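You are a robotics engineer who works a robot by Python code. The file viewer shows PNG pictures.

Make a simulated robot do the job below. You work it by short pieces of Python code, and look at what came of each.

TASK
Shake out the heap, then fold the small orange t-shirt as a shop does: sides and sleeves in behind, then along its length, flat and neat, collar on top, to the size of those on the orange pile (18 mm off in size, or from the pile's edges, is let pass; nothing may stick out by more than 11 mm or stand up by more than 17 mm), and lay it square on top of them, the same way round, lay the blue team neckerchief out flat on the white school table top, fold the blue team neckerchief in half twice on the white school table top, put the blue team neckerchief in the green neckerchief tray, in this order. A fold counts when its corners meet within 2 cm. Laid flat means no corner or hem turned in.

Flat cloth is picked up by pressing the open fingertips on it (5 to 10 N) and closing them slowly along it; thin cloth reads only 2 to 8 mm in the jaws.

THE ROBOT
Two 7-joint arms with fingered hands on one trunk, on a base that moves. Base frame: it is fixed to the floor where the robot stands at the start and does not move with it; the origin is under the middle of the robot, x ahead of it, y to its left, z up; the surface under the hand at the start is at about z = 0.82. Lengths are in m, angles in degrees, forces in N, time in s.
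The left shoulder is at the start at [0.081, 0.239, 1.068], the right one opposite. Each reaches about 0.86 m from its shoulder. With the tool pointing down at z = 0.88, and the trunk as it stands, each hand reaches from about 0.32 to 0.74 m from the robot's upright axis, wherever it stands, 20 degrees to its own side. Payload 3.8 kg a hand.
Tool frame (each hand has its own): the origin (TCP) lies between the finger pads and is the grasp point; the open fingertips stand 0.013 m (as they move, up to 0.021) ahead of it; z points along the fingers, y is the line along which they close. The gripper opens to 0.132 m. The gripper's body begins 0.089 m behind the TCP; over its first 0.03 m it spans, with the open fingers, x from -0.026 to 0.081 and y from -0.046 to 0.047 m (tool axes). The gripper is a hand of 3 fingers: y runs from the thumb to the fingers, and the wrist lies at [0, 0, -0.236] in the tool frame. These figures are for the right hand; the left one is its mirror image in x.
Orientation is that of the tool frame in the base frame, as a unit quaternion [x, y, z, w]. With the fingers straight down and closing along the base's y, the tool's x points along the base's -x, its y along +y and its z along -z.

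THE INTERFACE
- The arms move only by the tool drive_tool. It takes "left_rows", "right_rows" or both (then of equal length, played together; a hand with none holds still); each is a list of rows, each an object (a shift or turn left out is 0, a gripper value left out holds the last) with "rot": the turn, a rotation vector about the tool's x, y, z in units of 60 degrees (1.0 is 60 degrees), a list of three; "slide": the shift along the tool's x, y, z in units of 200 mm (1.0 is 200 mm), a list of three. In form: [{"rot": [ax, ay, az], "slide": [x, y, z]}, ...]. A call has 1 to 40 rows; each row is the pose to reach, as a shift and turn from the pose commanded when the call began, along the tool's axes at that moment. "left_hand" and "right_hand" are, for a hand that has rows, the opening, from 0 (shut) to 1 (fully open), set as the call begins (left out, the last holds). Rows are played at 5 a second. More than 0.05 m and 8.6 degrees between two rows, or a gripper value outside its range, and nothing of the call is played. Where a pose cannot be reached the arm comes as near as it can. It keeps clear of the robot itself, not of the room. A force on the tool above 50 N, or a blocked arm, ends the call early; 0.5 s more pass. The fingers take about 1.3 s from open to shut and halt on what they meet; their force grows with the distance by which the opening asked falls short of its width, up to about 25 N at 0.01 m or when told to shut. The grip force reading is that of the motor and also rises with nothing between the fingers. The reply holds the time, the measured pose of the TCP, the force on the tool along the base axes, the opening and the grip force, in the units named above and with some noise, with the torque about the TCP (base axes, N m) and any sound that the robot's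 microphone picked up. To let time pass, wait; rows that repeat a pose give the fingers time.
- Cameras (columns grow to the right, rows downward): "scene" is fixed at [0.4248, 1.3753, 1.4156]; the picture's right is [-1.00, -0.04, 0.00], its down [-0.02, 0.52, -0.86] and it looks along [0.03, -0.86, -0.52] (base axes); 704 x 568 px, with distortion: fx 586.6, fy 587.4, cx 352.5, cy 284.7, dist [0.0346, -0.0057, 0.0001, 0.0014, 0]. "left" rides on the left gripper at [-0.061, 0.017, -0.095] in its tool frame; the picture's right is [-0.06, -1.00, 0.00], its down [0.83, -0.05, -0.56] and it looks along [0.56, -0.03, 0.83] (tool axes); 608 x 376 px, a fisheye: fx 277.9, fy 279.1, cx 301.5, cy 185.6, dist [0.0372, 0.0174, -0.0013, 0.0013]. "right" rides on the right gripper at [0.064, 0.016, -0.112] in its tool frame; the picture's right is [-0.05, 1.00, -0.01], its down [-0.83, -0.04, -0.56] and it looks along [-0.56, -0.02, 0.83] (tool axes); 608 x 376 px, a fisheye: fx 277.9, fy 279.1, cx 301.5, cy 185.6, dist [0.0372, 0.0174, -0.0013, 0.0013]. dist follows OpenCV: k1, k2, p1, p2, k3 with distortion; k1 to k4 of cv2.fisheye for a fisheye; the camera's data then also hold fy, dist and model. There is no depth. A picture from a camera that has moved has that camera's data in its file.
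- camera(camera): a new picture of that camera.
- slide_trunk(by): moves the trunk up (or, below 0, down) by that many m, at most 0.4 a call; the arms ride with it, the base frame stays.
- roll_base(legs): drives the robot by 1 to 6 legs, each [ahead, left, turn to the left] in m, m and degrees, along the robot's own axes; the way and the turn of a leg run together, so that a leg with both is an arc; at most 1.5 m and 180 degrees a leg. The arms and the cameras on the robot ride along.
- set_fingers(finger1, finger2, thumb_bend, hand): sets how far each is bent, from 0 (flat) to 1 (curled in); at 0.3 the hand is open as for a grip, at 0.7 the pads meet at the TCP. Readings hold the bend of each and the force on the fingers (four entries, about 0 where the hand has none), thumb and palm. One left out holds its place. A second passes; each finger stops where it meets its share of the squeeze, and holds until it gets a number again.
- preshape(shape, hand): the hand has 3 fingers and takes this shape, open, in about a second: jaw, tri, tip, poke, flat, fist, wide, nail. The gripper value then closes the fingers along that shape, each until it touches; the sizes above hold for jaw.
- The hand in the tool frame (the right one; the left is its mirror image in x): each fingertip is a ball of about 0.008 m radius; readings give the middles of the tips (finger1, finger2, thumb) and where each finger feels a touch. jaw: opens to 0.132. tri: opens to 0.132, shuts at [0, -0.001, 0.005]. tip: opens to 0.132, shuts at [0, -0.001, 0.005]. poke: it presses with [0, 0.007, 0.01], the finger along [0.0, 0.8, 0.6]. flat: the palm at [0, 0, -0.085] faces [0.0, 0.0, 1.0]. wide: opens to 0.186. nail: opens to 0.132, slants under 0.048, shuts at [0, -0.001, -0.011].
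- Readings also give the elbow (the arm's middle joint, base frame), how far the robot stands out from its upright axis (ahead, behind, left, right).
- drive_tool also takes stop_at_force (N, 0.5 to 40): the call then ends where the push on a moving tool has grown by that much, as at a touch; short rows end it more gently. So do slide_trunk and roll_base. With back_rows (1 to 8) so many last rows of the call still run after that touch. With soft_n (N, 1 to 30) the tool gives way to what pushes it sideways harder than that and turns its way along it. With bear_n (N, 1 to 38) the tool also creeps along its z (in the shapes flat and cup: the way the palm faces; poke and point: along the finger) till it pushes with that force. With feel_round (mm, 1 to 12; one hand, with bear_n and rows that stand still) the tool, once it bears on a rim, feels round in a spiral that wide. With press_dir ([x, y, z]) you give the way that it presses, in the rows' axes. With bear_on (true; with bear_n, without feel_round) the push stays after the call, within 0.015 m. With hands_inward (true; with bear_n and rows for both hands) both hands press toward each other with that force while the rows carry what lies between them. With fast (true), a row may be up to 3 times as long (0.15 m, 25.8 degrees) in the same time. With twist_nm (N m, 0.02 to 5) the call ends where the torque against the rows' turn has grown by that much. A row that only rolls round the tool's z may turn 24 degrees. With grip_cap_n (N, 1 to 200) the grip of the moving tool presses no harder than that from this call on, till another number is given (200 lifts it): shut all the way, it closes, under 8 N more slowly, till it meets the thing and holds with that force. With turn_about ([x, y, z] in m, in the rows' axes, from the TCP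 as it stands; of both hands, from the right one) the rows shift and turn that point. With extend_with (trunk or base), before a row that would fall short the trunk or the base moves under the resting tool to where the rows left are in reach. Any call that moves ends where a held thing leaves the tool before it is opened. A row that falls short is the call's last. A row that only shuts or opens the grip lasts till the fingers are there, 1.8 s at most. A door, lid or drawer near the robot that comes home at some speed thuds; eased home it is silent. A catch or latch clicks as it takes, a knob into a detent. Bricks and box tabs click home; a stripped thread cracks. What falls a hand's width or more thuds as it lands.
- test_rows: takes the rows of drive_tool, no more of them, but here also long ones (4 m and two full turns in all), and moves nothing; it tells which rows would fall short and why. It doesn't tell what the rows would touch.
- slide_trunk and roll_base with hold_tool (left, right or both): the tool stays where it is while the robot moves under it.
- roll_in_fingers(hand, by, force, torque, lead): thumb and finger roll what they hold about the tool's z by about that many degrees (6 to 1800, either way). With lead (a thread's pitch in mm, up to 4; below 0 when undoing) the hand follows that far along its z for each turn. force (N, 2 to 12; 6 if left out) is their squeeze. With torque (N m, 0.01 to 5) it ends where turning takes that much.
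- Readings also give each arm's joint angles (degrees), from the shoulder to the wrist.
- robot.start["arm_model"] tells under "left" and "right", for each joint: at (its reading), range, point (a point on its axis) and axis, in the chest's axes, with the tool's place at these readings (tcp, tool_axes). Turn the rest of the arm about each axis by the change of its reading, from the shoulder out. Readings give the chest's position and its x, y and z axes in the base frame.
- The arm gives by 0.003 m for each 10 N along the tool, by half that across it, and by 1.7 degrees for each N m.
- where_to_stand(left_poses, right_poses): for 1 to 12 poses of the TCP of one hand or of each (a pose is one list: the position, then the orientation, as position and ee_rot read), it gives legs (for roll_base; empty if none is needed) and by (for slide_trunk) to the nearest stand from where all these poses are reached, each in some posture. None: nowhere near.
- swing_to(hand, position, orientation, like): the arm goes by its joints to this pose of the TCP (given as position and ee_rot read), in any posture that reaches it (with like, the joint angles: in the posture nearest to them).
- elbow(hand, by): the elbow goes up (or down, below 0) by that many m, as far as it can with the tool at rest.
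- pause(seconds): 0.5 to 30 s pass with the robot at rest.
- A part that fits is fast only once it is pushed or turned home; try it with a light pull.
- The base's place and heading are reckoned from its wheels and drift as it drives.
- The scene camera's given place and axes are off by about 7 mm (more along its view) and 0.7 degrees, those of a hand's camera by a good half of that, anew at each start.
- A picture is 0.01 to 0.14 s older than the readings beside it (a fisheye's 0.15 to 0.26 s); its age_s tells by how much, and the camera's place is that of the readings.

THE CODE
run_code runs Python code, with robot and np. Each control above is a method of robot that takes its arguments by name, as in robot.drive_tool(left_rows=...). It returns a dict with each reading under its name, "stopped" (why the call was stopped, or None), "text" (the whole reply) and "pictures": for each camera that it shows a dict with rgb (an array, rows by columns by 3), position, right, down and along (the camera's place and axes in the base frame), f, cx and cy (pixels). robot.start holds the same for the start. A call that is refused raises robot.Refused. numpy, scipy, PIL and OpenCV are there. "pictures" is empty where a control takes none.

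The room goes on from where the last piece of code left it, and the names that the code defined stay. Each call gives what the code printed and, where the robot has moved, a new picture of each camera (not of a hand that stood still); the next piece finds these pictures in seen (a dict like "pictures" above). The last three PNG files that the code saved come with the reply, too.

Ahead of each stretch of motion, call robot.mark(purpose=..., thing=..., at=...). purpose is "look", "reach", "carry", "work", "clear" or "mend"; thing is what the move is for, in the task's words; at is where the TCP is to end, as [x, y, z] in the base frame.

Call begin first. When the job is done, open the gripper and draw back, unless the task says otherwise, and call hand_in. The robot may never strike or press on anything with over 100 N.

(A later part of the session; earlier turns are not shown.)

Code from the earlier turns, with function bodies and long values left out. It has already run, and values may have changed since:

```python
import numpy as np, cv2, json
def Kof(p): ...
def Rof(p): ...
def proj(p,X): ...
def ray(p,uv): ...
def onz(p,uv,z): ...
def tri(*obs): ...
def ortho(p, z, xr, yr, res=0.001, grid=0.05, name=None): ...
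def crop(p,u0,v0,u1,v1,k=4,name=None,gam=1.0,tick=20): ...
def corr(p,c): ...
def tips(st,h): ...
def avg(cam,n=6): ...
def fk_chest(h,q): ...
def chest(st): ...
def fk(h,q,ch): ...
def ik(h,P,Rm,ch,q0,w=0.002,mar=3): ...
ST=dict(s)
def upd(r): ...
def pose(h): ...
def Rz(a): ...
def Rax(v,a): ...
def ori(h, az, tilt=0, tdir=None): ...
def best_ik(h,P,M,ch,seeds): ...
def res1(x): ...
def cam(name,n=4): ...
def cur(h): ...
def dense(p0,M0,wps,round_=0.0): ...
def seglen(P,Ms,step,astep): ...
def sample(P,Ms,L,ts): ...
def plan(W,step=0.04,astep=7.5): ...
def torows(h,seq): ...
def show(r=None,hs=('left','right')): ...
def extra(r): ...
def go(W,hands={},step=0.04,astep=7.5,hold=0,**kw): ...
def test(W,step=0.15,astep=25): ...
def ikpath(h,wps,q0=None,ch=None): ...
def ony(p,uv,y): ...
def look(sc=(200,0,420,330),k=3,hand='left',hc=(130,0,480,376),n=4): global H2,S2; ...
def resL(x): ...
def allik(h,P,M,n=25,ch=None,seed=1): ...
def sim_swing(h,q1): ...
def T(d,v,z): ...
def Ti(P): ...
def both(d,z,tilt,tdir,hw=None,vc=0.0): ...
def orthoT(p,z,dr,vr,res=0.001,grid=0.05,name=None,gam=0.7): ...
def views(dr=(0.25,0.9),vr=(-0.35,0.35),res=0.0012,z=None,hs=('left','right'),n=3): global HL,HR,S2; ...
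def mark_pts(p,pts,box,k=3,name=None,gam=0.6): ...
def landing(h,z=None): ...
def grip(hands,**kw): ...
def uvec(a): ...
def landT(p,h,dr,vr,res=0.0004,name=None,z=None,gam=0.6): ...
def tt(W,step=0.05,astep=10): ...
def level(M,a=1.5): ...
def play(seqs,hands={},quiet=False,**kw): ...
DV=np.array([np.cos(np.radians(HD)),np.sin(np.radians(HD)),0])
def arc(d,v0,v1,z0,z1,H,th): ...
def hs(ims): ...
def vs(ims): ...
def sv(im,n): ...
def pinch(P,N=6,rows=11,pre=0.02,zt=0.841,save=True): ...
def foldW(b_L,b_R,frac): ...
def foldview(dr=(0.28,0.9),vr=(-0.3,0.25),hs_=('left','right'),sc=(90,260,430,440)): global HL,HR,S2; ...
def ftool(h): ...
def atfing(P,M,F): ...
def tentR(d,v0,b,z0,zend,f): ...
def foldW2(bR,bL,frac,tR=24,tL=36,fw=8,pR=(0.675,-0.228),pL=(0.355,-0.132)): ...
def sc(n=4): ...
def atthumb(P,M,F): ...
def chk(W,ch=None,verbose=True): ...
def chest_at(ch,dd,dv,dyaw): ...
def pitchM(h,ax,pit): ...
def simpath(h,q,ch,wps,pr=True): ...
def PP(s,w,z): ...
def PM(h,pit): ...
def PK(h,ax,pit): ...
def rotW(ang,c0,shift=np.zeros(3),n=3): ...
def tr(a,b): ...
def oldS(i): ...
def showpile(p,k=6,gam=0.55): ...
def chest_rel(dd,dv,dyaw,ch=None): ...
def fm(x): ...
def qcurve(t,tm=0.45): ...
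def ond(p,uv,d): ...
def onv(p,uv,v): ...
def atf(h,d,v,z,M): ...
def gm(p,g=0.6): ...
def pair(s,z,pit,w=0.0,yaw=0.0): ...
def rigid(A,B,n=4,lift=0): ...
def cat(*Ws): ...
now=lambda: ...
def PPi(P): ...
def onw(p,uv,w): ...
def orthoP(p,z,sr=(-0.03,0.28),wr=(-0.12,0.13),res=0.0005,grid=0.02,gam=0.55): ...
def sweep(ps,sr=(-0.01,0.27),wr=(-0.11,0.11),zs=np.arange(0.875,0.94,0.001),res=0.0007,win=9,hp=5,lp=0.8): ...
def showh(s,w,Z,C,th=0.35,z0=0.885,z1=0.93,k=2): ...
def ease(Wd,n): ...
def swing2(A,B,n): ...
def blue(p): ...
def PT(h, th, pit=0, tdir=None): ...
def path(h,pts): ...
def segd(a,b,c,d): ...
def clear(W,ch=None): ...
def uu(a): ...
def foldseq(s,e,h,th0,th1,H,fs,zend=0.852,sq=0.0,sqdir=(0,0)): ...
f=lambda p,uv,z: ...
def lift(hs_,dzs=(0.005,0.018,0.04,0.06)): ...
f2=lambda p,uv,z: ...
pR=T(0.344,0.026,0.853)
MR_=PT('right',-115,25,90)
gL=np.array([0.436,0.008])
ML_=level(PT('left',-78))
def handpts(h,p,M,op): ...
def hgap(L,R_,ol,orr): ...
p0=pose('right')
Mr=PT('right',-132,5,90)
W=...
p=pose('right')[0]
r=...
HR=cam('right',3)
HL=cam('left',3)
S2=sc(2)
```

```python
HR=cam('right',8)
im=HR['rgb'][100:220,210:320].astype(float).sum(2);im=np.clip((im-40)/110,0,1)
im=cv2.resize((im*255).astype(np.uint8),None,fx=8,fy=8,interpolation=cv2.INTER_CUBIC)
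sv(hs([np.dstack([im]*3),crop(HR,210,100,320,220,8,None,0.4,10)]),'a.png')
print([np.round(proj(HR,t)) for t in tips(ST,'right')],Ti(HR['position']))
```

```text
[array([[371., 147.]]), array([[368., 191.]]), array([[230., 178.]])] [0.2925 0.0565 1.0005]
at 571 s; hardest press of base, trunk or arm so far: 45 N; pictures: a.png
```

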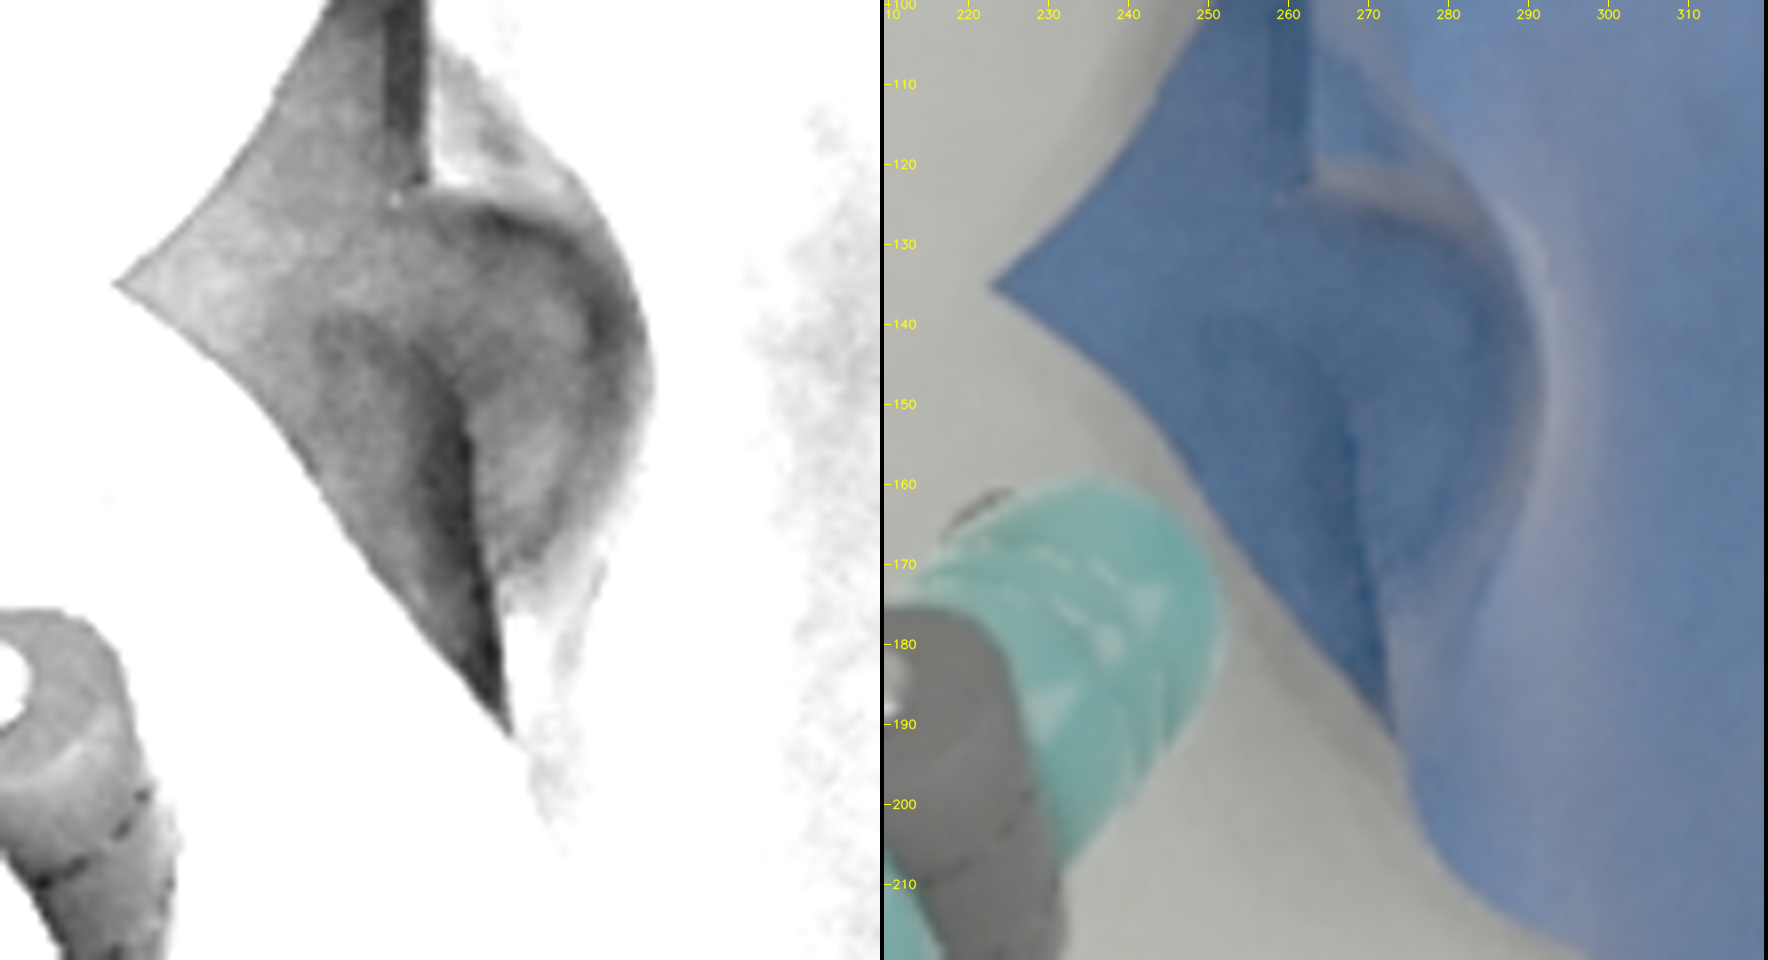

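```python
th=f2(HR,(271,142),0.828)+0.002*uu(-135);print(th,f2(HR,(248,138),0.827),f2(HR,(223,135),0.825))
MR_=level(PT('right',-133),4);ML_=level(PT('left',-55),1.0)
Ft=np.array([0,-0.026,0.004]);pR=T(*th,0.832)-MR_@Ft;gL=np.array([0.428,0.108])
print(Ti(pR),hgap((T(*gL,0.837),ML_),(pR,MR_),0.036,0.036))
W={'left':[(T(*gL,0.862),ML_),(T(*gL,0.841),ML_)],'right':[(pR+[0,0,0.025],MR_),(pR+[0,0,0.005],MR_)]}
if chk(W):
    robot.mark(purpose='mend',thing='blue team neckerchief',at=pR.tolist())
    r=go(W,{'right':0.036},step=0.015,quiet=True)
    r=play({'left':[cur('left')]*4},bear_n=9,quiet=True)
    r=play({'right':[cur('right')]*5},bear_n=2.5,quiet=True)
    a=crop(cam('right',2),170,80,400,260,4,None,0.4,10)
    p=pose('right')[0];u=Rz(7)@np.r_[uu(-135),0]
    r=play({'right':[(p+u*0.019*min(1,(k+1)/5),MR_) for k in range(6)]},bear_n=2.5)
    HR=cam('right',3)
    sv(hs([a,crop(HR,170,80,400,260,4,None,0.4,10)]),'a.png');print(ST['left_ft_force'])
```

```text
[0.3325 0.0021] [ 0.321  -0.0052] [ 0.3074 -0.0157]
[0.35   0.0209 0.8378] (np.float64(0.041), (np.int64(10), np.int64(6)))
left ok margins [ 47.  57.  63.  56.  82.  29. 149.] q4max 88 |q6|min 83 elbow zmin 1.113 err 0.0 end [121.  34. -84.  88. -82.  83.  23.]
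right ok margins [ 64.  81.  78.  17.  70.  28. 132.] q4max 127 |q6|min 86 elbow zmin 1.084 err 0.0 end [104.  64. -69. 127.  89. -86.  40.]
  > left joints allow a turn about the tool's z of: [190.0, -150.0]
  > right joints allow a turn about the tool's z of: [130.0, -210.0]
  > hardest press of base, trunk or arm so far: 45 N
  > stops so far: 1
  > left joints allow a turn about the tool's z of: [190.0, -150.0]
  > hardest press of base, trunk or arm so far: 45 N
  > stops so far: 1
  > right joints allow a turn about the tool's z of: [130.0, -210.0]
  > hardest press of base, trunk or arm so far: 45 N
  > stops so far: 1
  > right joints allow a turn about the tool's z of: [130.0, -210.0]
  > hardest press of base, trunk or arm so far: 45 N
  > stops so far: 1
right [0.3858 0.5418 0.8397] z [ 0.05  0.06 -1.  ] y [0.59 0.8  0.07] w 0.0351 gf 0.1 F [4.1, -3.7, 3.7] q [102.4, 66.9, -68.8, 130.6, 88.0, -85.5, 41.7]
[0.5, 0.9, 9.7]
at 576 s; hardest press of base, trunk or arm so far: 45 N; pictures: scene, right, left, a.png
```

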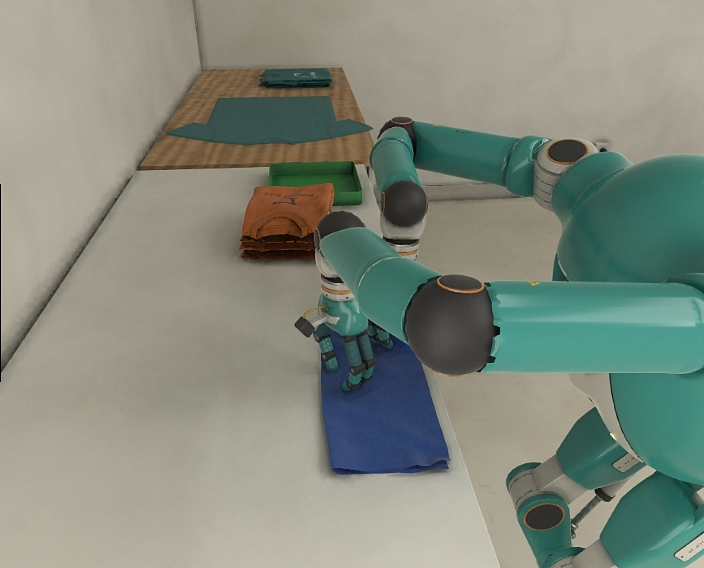

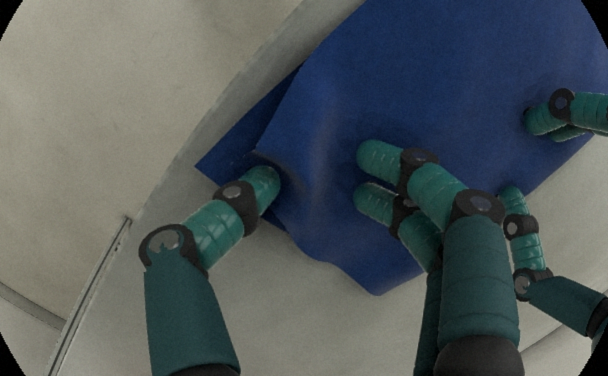

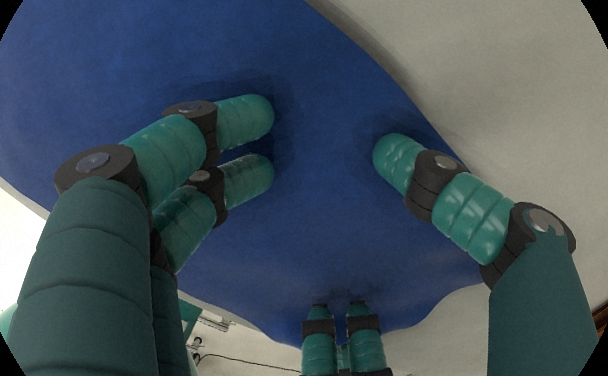

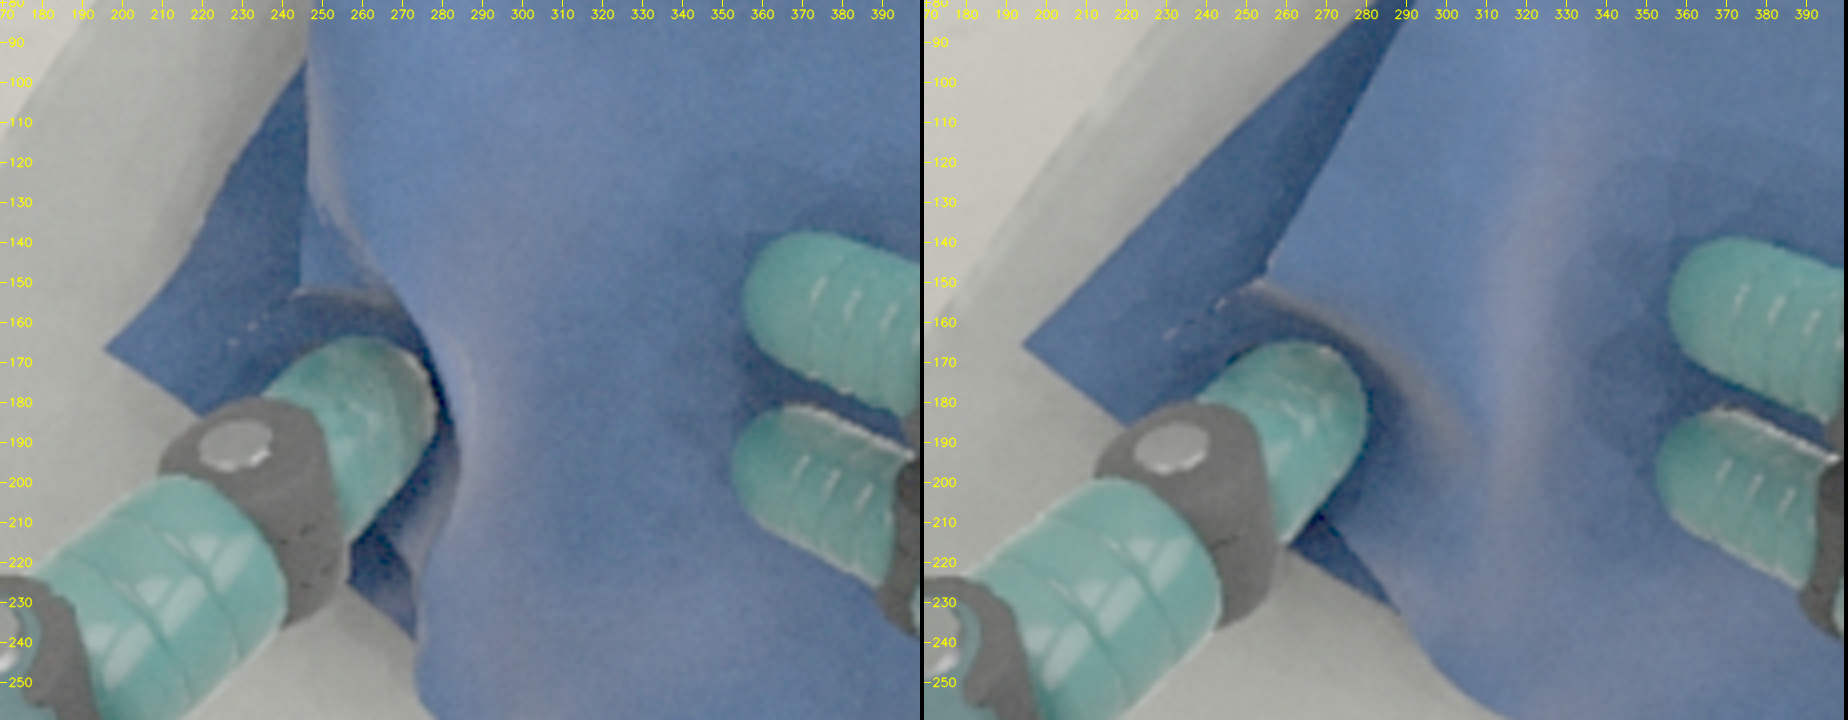

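```python
r=lift(['right'],(0.008,0.025))
HR=cam('right',4)
sv(hs([crop(HR,170,80,400,260,4,None,0.4,10),landT(HR,'right',(0.27,0.42),(-0.06,0.10),0.0002,z=0.827,gam=0.42)]),'a.png')
```

```text
> right joints allow a turn about the tool's z of: [130.0, -210.0]
  > hardest press of base, trunk or arm so far: 45 N
  > stops so far: 1
at 577 s; hardest press of base, trunk or arm so far: 45 N; pictures: scene, right, a.png
```

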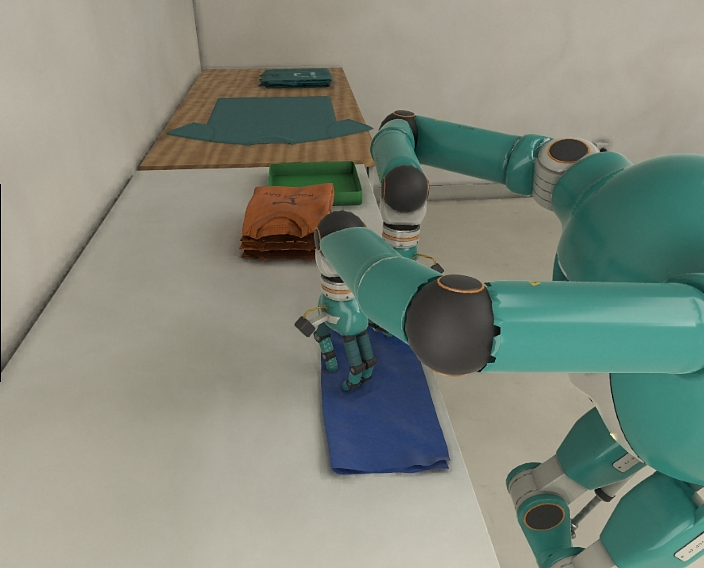

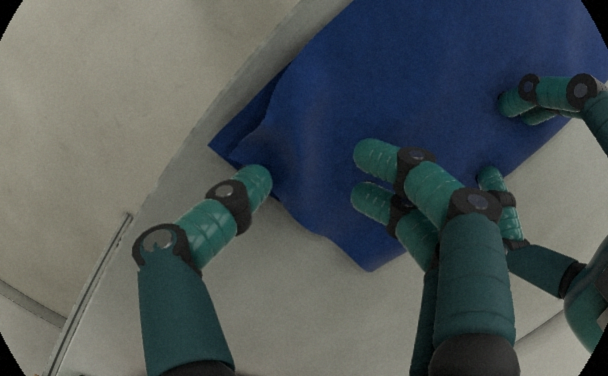

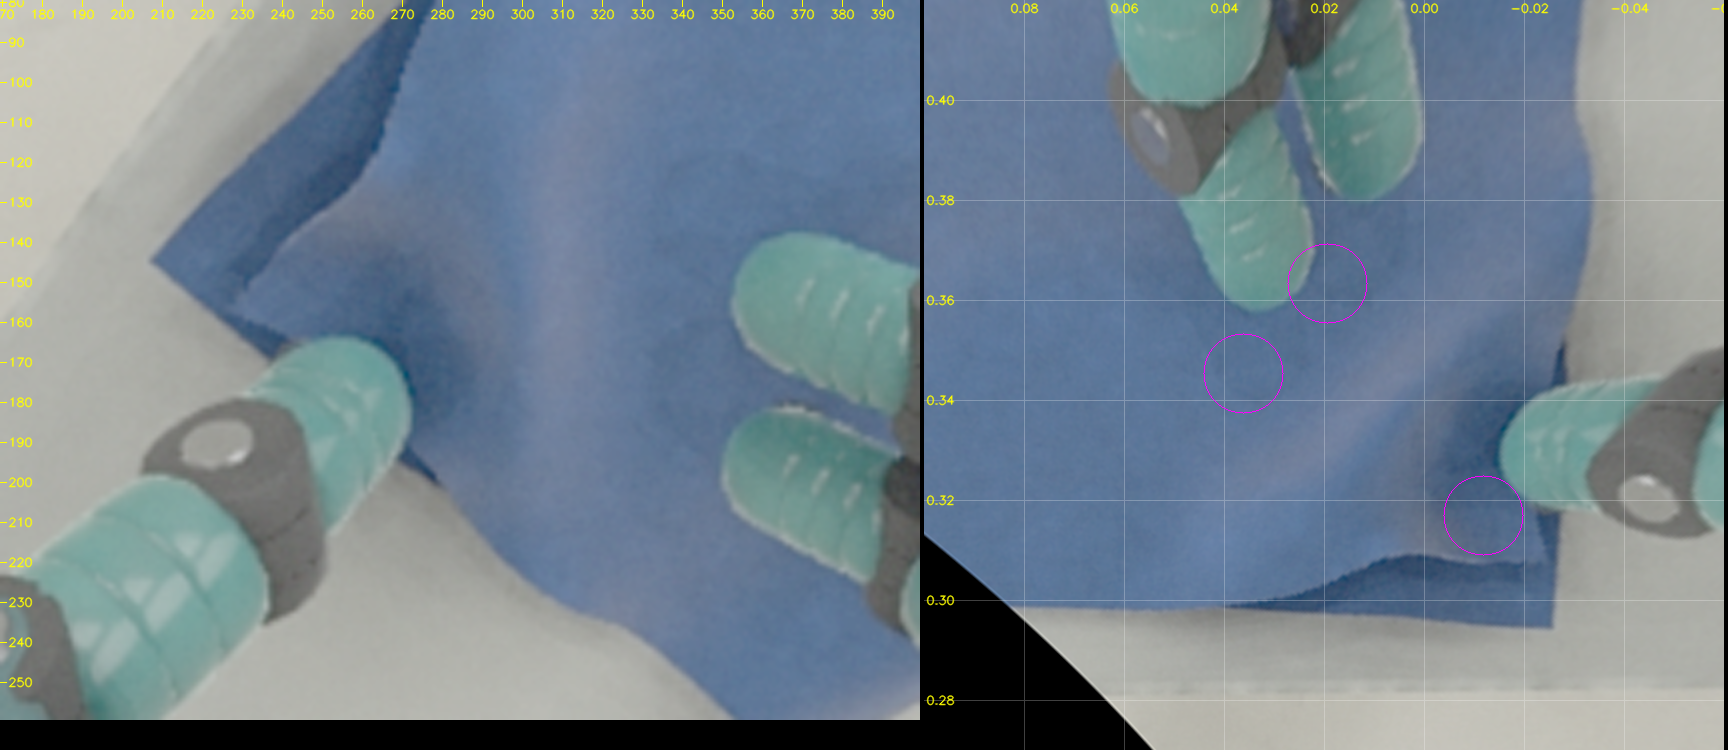

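```python
Cc=np.array([0.38,0.136]);oL=np.array([0.0,0.10]);oR=np.array([0.0,-0.094])
ML_=level(PT('left',-55),1.0);MR_=level(PT('right',-130),1.0)
def rotpose(C2,a,z=0.838):
    Rm=Rz(a)[:2,:2]
    return {'left':(T(*(C2+Rm@oL),z),Rz(a)@ML_),'right':(T(*(C2+Rm@oR),z),Rz(a)@MR_)}
pathR=[(np.array([0.38,0.136]),0),(np.array([0.42,0.135]),-12),(np.array([0.455,0.133]),-35),(np.array([0.467,0.13]),-62),(np.array([0.462,0.128]),-84),(np.array([0.445,0.128]),-90),(np.array([0.417,0.128]),-90)]
Wd=cat(*[rotpose(*a) for a in pathR])
pl=pose('left')
W={'left':[(pl[0]+[0,0,0.02],pl[1]),(T(*(Cc+oL),0.862),ML_),(T(*(Cc+oL),0.841),ML_)],'right':[(pose('right')[0]+[0,0,0.002],pose('right')[1]),(T(*(Cc+oR),0.864),MR_),(T(*(Cc+oR),0.843),MR_)]}
ok=chk(cat(W,Wd));print(min(o[2] for o in clear(cat(W,Wd))))
if ok:
    robot.mark(purpose='reach',thing='blue team neckerchief',at=T(*(Cc+oR),0.838).tolist())
    r=go({h:w[:1] for h,w in W.items()},step=0.012,quiet=True)
    r=go({h:w[1:] for h,w in W.items()},{'left':0.06,'right':0.06},step=0.028,quiet=True)
    r=play({h:[cur(h)]*5 for h in W},bear_n=5)
    HR=cam('right',2);HL=cam('left',2);S2=sc(2)
    sv(hs([orthoT(HL,0.827,(0.26,0.50),(-0.06,0.35),0.00045,0.02,gam=0.45),orthoT(HR,0.827,(0.26,0.50),(-0.06,0.35),0.00045,0.02,gam=0.42)]),'a.png')
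```

```text
left ok margins [49. 49. 63. 30. 79. 29. 81.] q4max 114 |q6|min 82 elbow zmin 1.090 err 0.0 end [118.  30. -82.  66. -85.  86. -85.]
right ok margins [60. 65. 75. 15. 71. 23. 31.] q4max 129 |q6|min 88 elbow zmin 1.069 err 0.0 end [110.  42. -72. 117.  89. -92. 141.]
0.141
  > left joints allow a turn about the tool's z of: [190.0, -150.0]
  > right joints allow a turn about the tool's z of: [130.0, -210.0]
  > hardest press of base, trunk or arm so far: 45 N
  > stops so far: 1
  > left joints allow a turn about the tool's z of: [190.0, -150.0]
  > right joints allow a turn about the tool's z of: [140.0, -200.0]
  > hardest press of base, trunk or arm so far: 45 N
  > stops so far: 1
  > left joints allow a turn about the tool's z of: [190.0, -150.0]
  > right joints allow a turn about the tool's z of: [140.0, -200.0]
  > hardest press of base, trunk or arm so far: 45 N
  > stops so far: 1
left [0.401  0.7727 0.8358] z [-0.01  0.01 -1.  ] y [-0.67  0.74  0.01] w 0.0594 gf 0.0 F [-0.3, 1.3, 5.0] q [115.7, 58.1, -83.8, 114.0, -85.0, 81.1, 24.6]
right [0.4244 0.5802 0.8375] z [ 0.01  0.01 -1.  ] y [0.54 0.84 0.01] w 0.0598 gf 0.0 F [3.7, -5.1, 6.8] q [105.0, 57.2, -70.0, 115.9, 89.7, -89.3, 33.3]
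at 580 s; hardest press of base, trunk or arm so far: 45 N; pictures: scene, right, left, a.png
```

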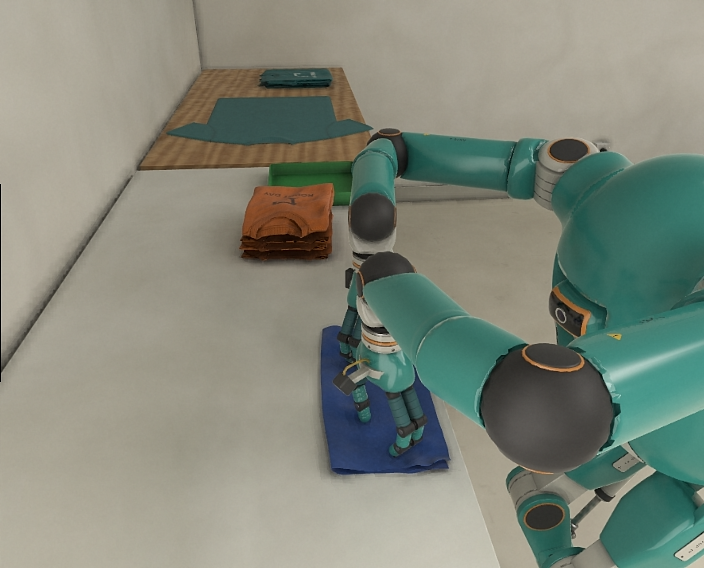

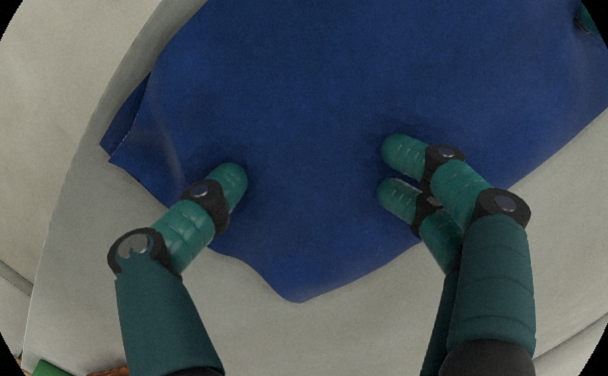

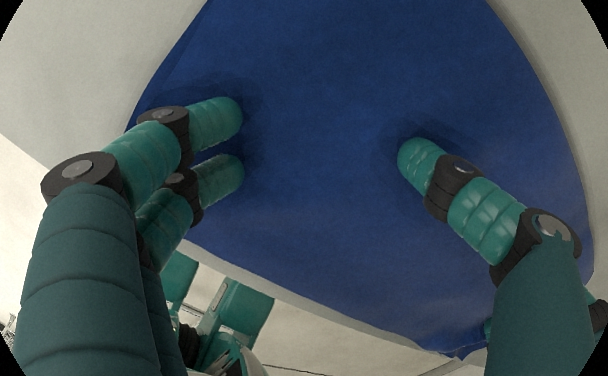

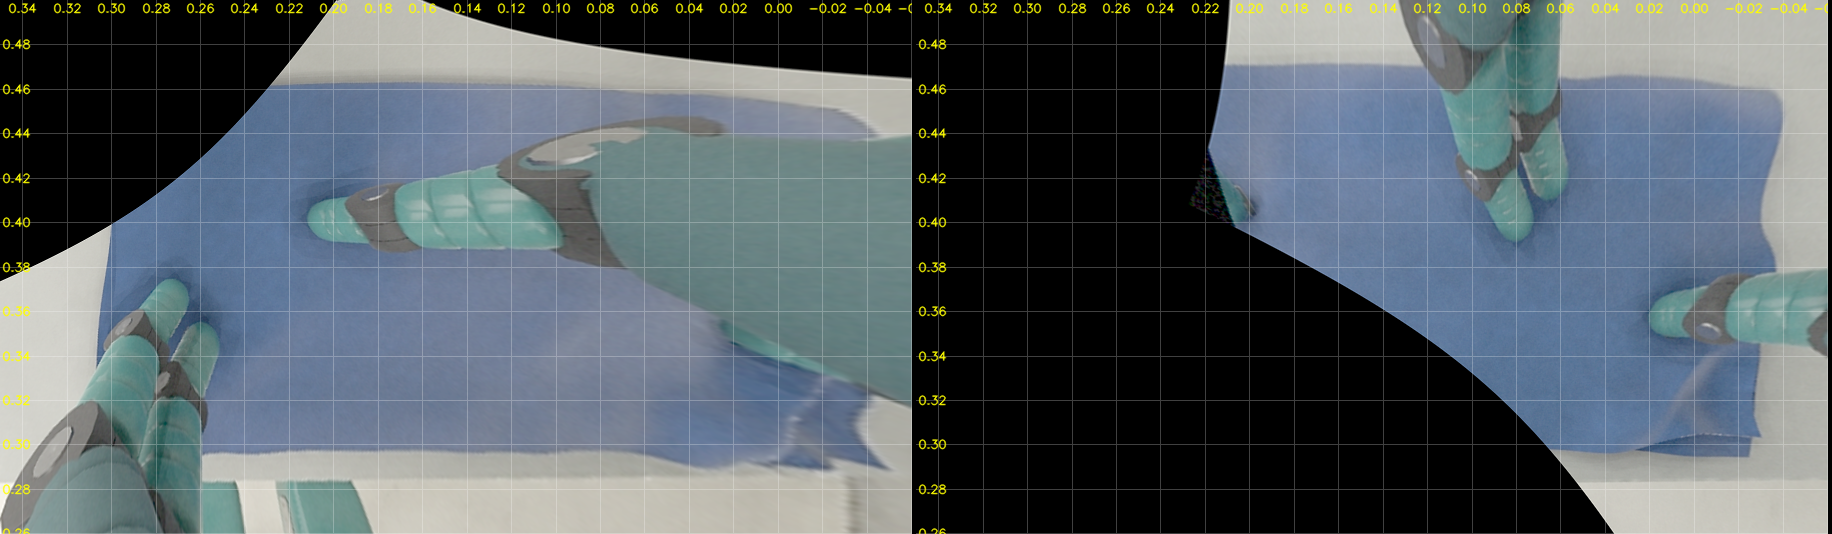

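```python
from scipy.interpolate import PchipInterpolator
K=np.array([[*c,a] for c,a in pathR[:-1]]);s=np.r_[0,np.cumsum(np.linalg.norm(np.diff(K*[1,1,0.003],axis=0),axis=1))]
P_=PchipInterpolator(s,K)(np.linspace(0,s[-1],23)[1:])
z={h:pose(h)[0][2] for h in ('left','right')}
seq={'left':[],'right':[]}
for d,v,a in P_:
    q=rotpose(np.array([d,v]),a)
    for h in q: seq[h].append((np.r_[q[h][0][:2],z[h]],q[h][1]))
robot.mark(purpose='work',thing='blue team neckerchief',at=seq['right'][-1][0].tolist())
r=play(seq,bear_n=5)
HR=cam('right',2);HL=cam('left',2);S2=sc(2)
sv(hs([orthoT(HL,0.827,(0.24,0.65),(0.0,0.26),0.0005,0.02,gam=0.45),orthoT(HR,0.827,(0.24,0.65),(0.0,0.26),0.0005,0.02,gam=0.42),orthoT(S2,0.827,(0.24,0.65),(0.0,0.26),0.0005,0.02,gam=0.55)]),'a.png')
```

```text
> left joints allow a turn about the tool's z of: [80.0, -260.0]
  > right joints allow a turn about the tool's z of: [40.0, -300.0]
  > hardest press of base, trunk or arm so far: 45 N
  > stops so far: 1
left [0.5781 0.685  0.8362] z [ 0.01  0.   -1.  ] y [0.75 0.67 0.01] w 0.0603 gf 0.0 F [1.1, 0.4, 4.5] q [118.0, 26.0, -80.4, 54.9, -85.6, 86.7, -92.4]
right [0.3864 0.663  0.8374] z [ 0.02 -0.01 -1.  ] y [ 0.84 -0.55  0.02] w 0.0598 gf 0.2 F [5.6, -9.5, 5.8] q [107.0, 40.8, -68.8, 111.7, 86.5, -94.5, 135.1]
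at 585 s; hardest press of base, trunk or arm so far: 45 N; pictures: scene, right, left, a.png
```

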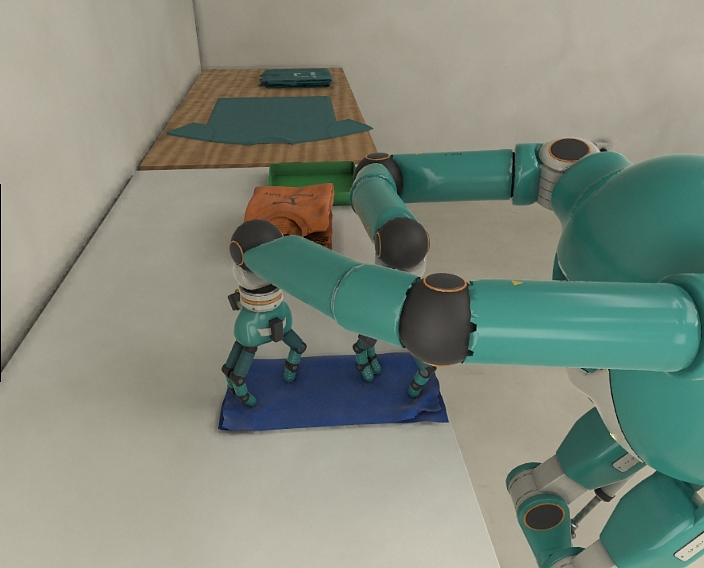

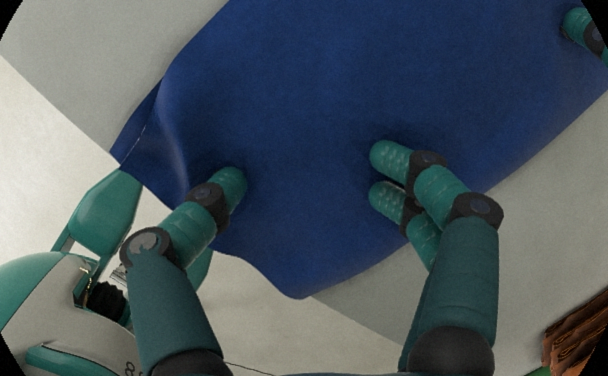

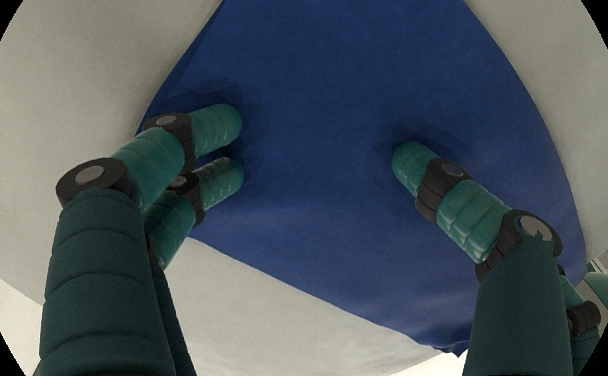

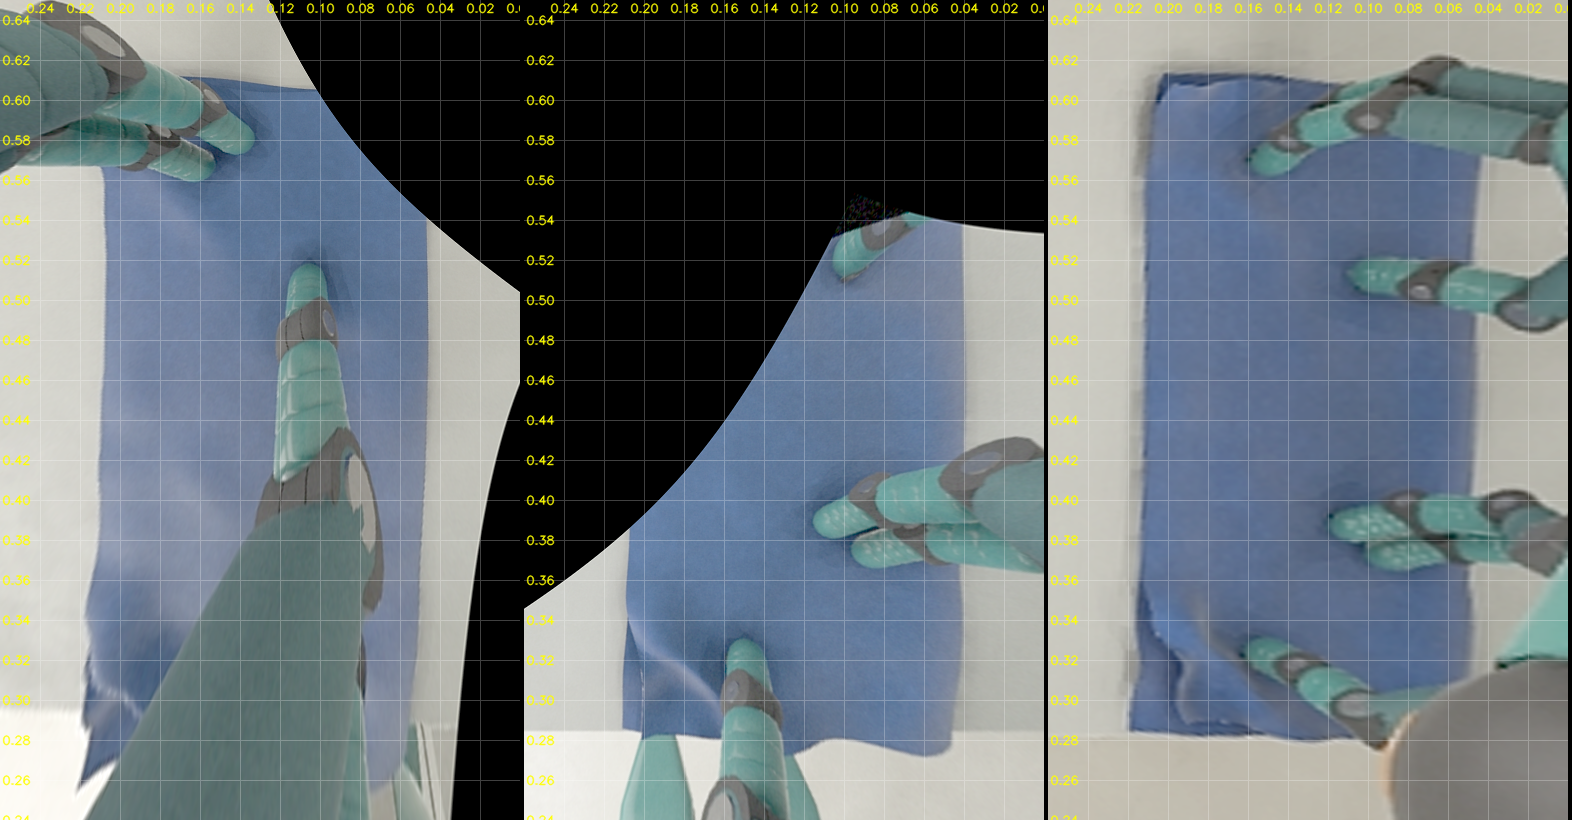

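```python
print(Ti(chest(ST)[0]),ST['stands out'])
```

```text
[-0.0243  0.1291  1.0702] [0.68, 0.28, 0.3, 0.36]
at 585 s; hardest press of base, trunk or arm so far: 45 N; pictures: none, as the robot has not moved
```

```python
q0={'left':np.array([122,68,-88,130,-89,77,88.]),'right':np.array([105,68,-69,133,86,-88,-90.])}
for D in (0.16,0.22,0.30):
  for pit,toe in ((60,0),(75,0),(75,20),(90,0),(90,20)):
    ch=chest_rel(-D,0,0,chest(ST));out=[]
    for h,v,s in (('left',0.185,-1),('right',0.07,1)):
        wp=[(T(0.30,v-s*0.06,0.90),PK(h,7,0)),(T(0.25,v,0.85),PK(h,7+s*toe/2,pit/2)),(T(0.24,v,0.80),PK(h,7+s*toe,pit)),(T(0.266,v,0.826),PK(h,7+s*toe,pit))]
        q,_,_=ik(h,*wp[0],ch,q0[h]);q,w,zm,em=simpath(h,q,ch,wp,False)
        out.append((q.round(0).tolist(),round(w),Ti(fk(h,q,ch)[2][3]).round(2).tolist(),round(em,1)))
    print(D,pit,toe,out[0],'|',out[1])
```

```text
0.16 60 0 ([119.0, 38.0, -110.0, 133.0, -158.0, 100.0, 131.0], 3, [0.18, 0.42, 1.1], np.float64(0.0)) | ([102.0, 44.0, -94.0, 135.0, 13.0, -107.0, -64.0], 4, [0.17, -0.2, 1.02], np.float64(0.0))
0.16 75 0 ([133.0, 16.0, -134.0, 129.0, -155.0, 106.0, 163.0], 3, [0.17, 0.28, 1.14], np.float64(0.0)) | ([135.0, 15.0, -138.0, 131.0, 29.0, -106.0, -11.0], 3, [0.17, -0.0, 1.15], np.float64(0.0))
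0.16 75 20 ([142.0, 11.0, -144.0, 133.0, -161.0, 98.0, 169.0], 3, [0.14, 0.25, 1.18], np.float64(16.1)) | ([24.0, 19.0, -27.0, 136.0, -16.0, -55.0, -153.0], 3, [-0.13, -0.19, 0.75], np.float64(0.5))
0.16 90 0 ([133.0, 7.0, -141.0, 122.0, -152.0, 112.0, 169.0], 3, [0.15, 0.24, 1.12], np.float64(20.1)) | ([136.0, 1.0, -144.0, 123.0, 39.0, -112.0, 0.0], 3, [0.14, 0.06, 1.12], np.float64(12.2))
0.16 90 20 ([135.0, 7.0, -144.0, 128.0, -161.0, 112.0, 169.0], 3, [0.15, 0.24, 1.13], np.float64(24.3)) | ([13.0, 10.0, -22.0, 128.0, -23.0, -24.0, -157.0], 3, [-0.21, -0.15, 0.74], np.float64(0.5))
0.22 60 0 ([120.0, 41.0, -110.0, 123.0, -158.0, 88.0, 127.0], 3, [0.11, 0.43, 1.11], np.float64(0.0)) | ([99.0, 48.0, -88.0, 126.0, 13.0, -96.0, -72.0], 15, [0.11, -0.22, 1.02], np.float64(0.0))
0.22 75 0 ([133.0, 23.0, -134.0, 121.0, -160.0, 96.0, 155.0], 3, [0.11, 0.32, 1.14], np.float64(0.0)) | ([97.0, 44.0, -98.0, 124.0, -7.0, -103.0, -67.0], 8, [0.11, -0.2, 0.99], np.float64(0.0))
0.22 75 20 ([143.0, 16.0, -144.0, 124.0, -161.0, 86.0, 163.0], 3, [0.09, 0.27, 1.19], np.float64(18.9)) | ([83.0, 59.0, -86.0, 129.0, -20.0, -72.0, -80.0], 11, [0.05, -0.29, 0.97], np.float64(0.0))
0.22 90 0 ([130.0, 10.0, -144.0, 114.0, -160.0, 110.0, 167.0], 3, [0.1, 0.26, 1.11], np.float64(3.4)) | ([92.0, 39.0, -103.0, 117.0, -27.0, -108.0, -65.0], 3, [0.1, -0.19, 0.96], np.float64(0.0))
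0.22 90 20 ([135.0, 10.0, -144.0, 119.0, -161.0, 104.0, 167.0], 3, [0.1, 0.25, 1.13], np.float64(25.8)) | ([80.0, 55.0, -92.0, 122.0, -44.0, -77.0, -69.0], 10, [0.05, -0.28, 0.95], np.float64(0.0))
0.3 60 0 ([118.0, 43.0, -107.0, 109.0, -157.0, 75.0, 118.0], 3, [0.03, 0.44, 1.1], np.float64(0.0)) | ([98.0, 48.0, -83.0, 111.0, 14.0, -83.0, -81.0], 26, [0.02, -0.22, 1.01], np.float64(0.0))
0.3 75 0 ([135.0, 22.0, -140.0, 107.0, -160.0, 80.0, 155.0], 3, [0.03, 0.31, 1.16], np.float64(0.0)) | ([94.0, 45.0, -89.0, 111.0, -7.0, -88.0, -73.0], 24, [0.02, -0.21, 0.99], np.float64(0.0))
0.3 75 20 ([42.0, -20.0, 13.0, 109.0, -161.0, 50.0, -40.0], 3, [-0.22, 0.24, 0.77], np.float64(10.8)) | ([81.0, 56.0, -75.0, 114.0, -15.0, -58.0, -85.0], 25, [-0.03, -0.29, 0.96], np.float64(0.0))
0.3 90 0 ([130.0, 13.0, -144.0, 100.0, -161.0, 95.0, 161.0], 3, [0.03, 0.28, 1.11], np.float64(3.7)) | ([91.0, 41.0, -96.0, 104.0, -25.0, -93.0, -66.0], 19, [0.02, -0.2, 0.96], np.float64(0.0))
0.3 90 20 ([135.0, 13.0, -144.0, 105.0, -161.0, 89.0, 161.0], 3, [0.02, 0.27, 1.14], np.float64(26.9)) | ([76.0, 53.0, -79.0, 108.0, -42.0, -60.0, -69.0], 25, [-0.04, -0.28, 0.93], np.float64(0.0))
at 585 s; hardest press of base, trunk or arm so far: 45 N; pictures: none, as the robot has not moved
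```

```python
for D in (0.13,0.16,0.19):
  for pit in (45,55):
    ch=chest_rel(-D,0,0,chest(ST));out=[]
    for h,v,s in (('left',0.188,-1),('right',0.068,1)):
        wp=[(T(0.30,v-s*0.03,0.90),PK(h,7,0)),(T(0.235,v,0.86),PK(h,7,pit*0.7)),(T(0.225,v,0.795),PK(h,7,pit)),(T(0.27,v,0.80),PK(h,7,pit)),(T(0.27,v,0.83),PK(h,7,pit))]
        q,_,_=ik(h,*wp[0],ch,q0[h]);q,w,zm,em=simpath(h,q,ch,wp,False)
        wp2=[wp[-1],(T(0.29,v,0.97),PK(h,7,15)),(T(0.44,v,0.85),PK(h,7,0))]
        q2,w2,zm,em2=simpath(h,q,ch,wp2,False)
        out.append((q.round(0).tolist(),round(w),Ti(fk(h,q,ch)[2][3]).round(2).tolist(),round(float(em),1),q2.round(0).tolist(),round(w2),round(float(em2),1)))
    print(D,pit,'\n  ',out[0],'\n  ',out[1])
```

```text
0.13 45 
   ([119.0, 45.0, -100.0, 136.0, -140.0, 92.0, 123.0], 4, [0.2, 0.45, 1.11], 0.0, [119.0, 32.0, -83.0, 54.0, -82.0, 87.0, 45.0], 11, 0.0) 
   ([97.0, 47.0, -79.0, 138.0, 32.0, -105.0, -72.0], 3, [0.2, -0.22, 1.01], 1.7, [108.0, 34.0, -61.0, 59.0, 80.0, -97.0, -132.0], 8, 0.0)
0.13 55 
   ([140.0, 29.0, -125.0, 137.0, -144.0, 87.0, 152.0], 3, [0.19, 0.34, 1.19], 0.2, [127.0, 32.0, -104.0, 54.0, -64.0, 77.0, 42.0], 8, 0.0) 
   ([128.0, 38.0, -116.0, 139.0, 32.0, -97.0, -38.0], 3, [0.21, -0.13, 1.14], 7.5, [123.0, 38.0, -94.0, 59.0, 107.0, -81.0, -133.0], 5, 0.0)
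0.16 45 
   ([118.0, 47.0, -98.0, 131.0, -141.0, 88.0, 118.0], 9, [0.17, 0.46, 1.11], 0.0, [119.0, 24.0, -82.0, 35.0, -83.0, 88.0, 35.0], 16, 0.0) 
   ([105.0, 50.0, -85.0, 133.0, 35.0, -97.0, -70.0], 6, [0.17, -0.22, 1.05], 0.0, [114.0, 30.0, -70.0, 44.0, 87.0, -92.0, -141.0], 14, 0.0)
0.16 55 
   ([116.0, 43.0, -103.0, 133.0, -154.0, 96.0, 124.0], 5, [0.17, 0.44, 1.09], 0.0, [119.0, 24.0, -82.0, 35.0, -83.0, 88.0, 35.0], 12, 0.0) 
   ([104.0, 47.0, -92.0, 135.0, 21.0, -102.0, -65.0], 4, [0.17, -0.21, 1.04], 0.0, [114.0, 30.0, -71.0, 44.0, 87.0, -92.0, -141.0], 10, 0.0)
0.19 45 
   ([116.0, 48.0, -96.0, 126.0, -141.0, 84.0, 113.0], 13, [0.13, 0.47, 1.1], 0.0, [121.0, 14.0, -82.0, 11.0, -83.0, 88.0, 22.0], 9, 6.2) 
   ([104.0, 51.0, -83.0, 128.0, 35.0, -92.0, -75.0], 11, [0.14, -0.22, 1.05], 0.0, [119.0, 16.0, -71.0, 11.0, 86.0, -91.0, -158.0], 9, 1.4)
0.19 55 
   ([115.0, 45.0, -101.0, 128.0, -154.0, 91.0, 119.0], 4, [0.14, 0.45, 1.09], 0.0, [121.0, 14.0, -82.0, 11.0, -83.0, 88.0, 22.0], 9, 6.2) 
   ([102.0, 49.0, -89.0, 130.0, 21.0, -98.0, -70.0], 9, [0.14, -0.22, 1.04], 0.0, [119.0, 16.0, -71.0, 11.0, 87.0, -91.0, -158.0], 9, 1.4)
at 585 s; hardest press of base, trunk or arm so far: 45 N; pictures: none, as the robot has not moved
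```

```python
A=now()
seq={h:[(A[h][0]-DV*0.031*min(1,(k+1)/4),A[h][1]) for k in range(5)] for h in A}
robot.mark(purpose='work',thing='blue team neckerchief',at=seq['right'][-1][0].tolist())
r=play(seq,bear_n=4,quiet=True)
robot.mark(purpose='clear',thing='blue team neckerchief',at=(pose('right')[0]+[0,0,0.06]).tolist())
r=lift(['left','right'],(0.005,0.018,0.04,0.06))
HR=cam('right',2);HL=cam('left',2);S2=sc(3)
crop(S2,230,330,490,450,6,'b.png',0.55)
sv(hs([orthoT(HL,0.827,(0.22,0.62),(0.0,0.26),0.0005,0.02,gam=0.45),orthoT(HR,0.827,(0.22,0.62),(0.0,0.26),0.0005,0.02,gam=0.42),orthoT(S2,0.827,(0.22,0.62),(0.0,0.26),0.0005,0.02,gam=0.55)]),'a.png')
```

```text
> left joints allow a turn about the tool's z of: [80.0, -260.0]
  > right joints allow a turn about the tool's z of: [30.0, -310.0]
  > hardest press of base, trunk or arm so far: 45 N
  > stops so far: 1
  > left joints allow a turn about the tool's z of: [80.0, -260.0]
  > right joints allow a turn about the tool's z of: [30.0, -310.0]
  > hardest press of base, trunk or arm so far: 45 N
  > stops so far: 1
at 588 s; hardest press of base, trunk or arm so far: 45 N; pictures: scene, right, left, b.png, a.png
```

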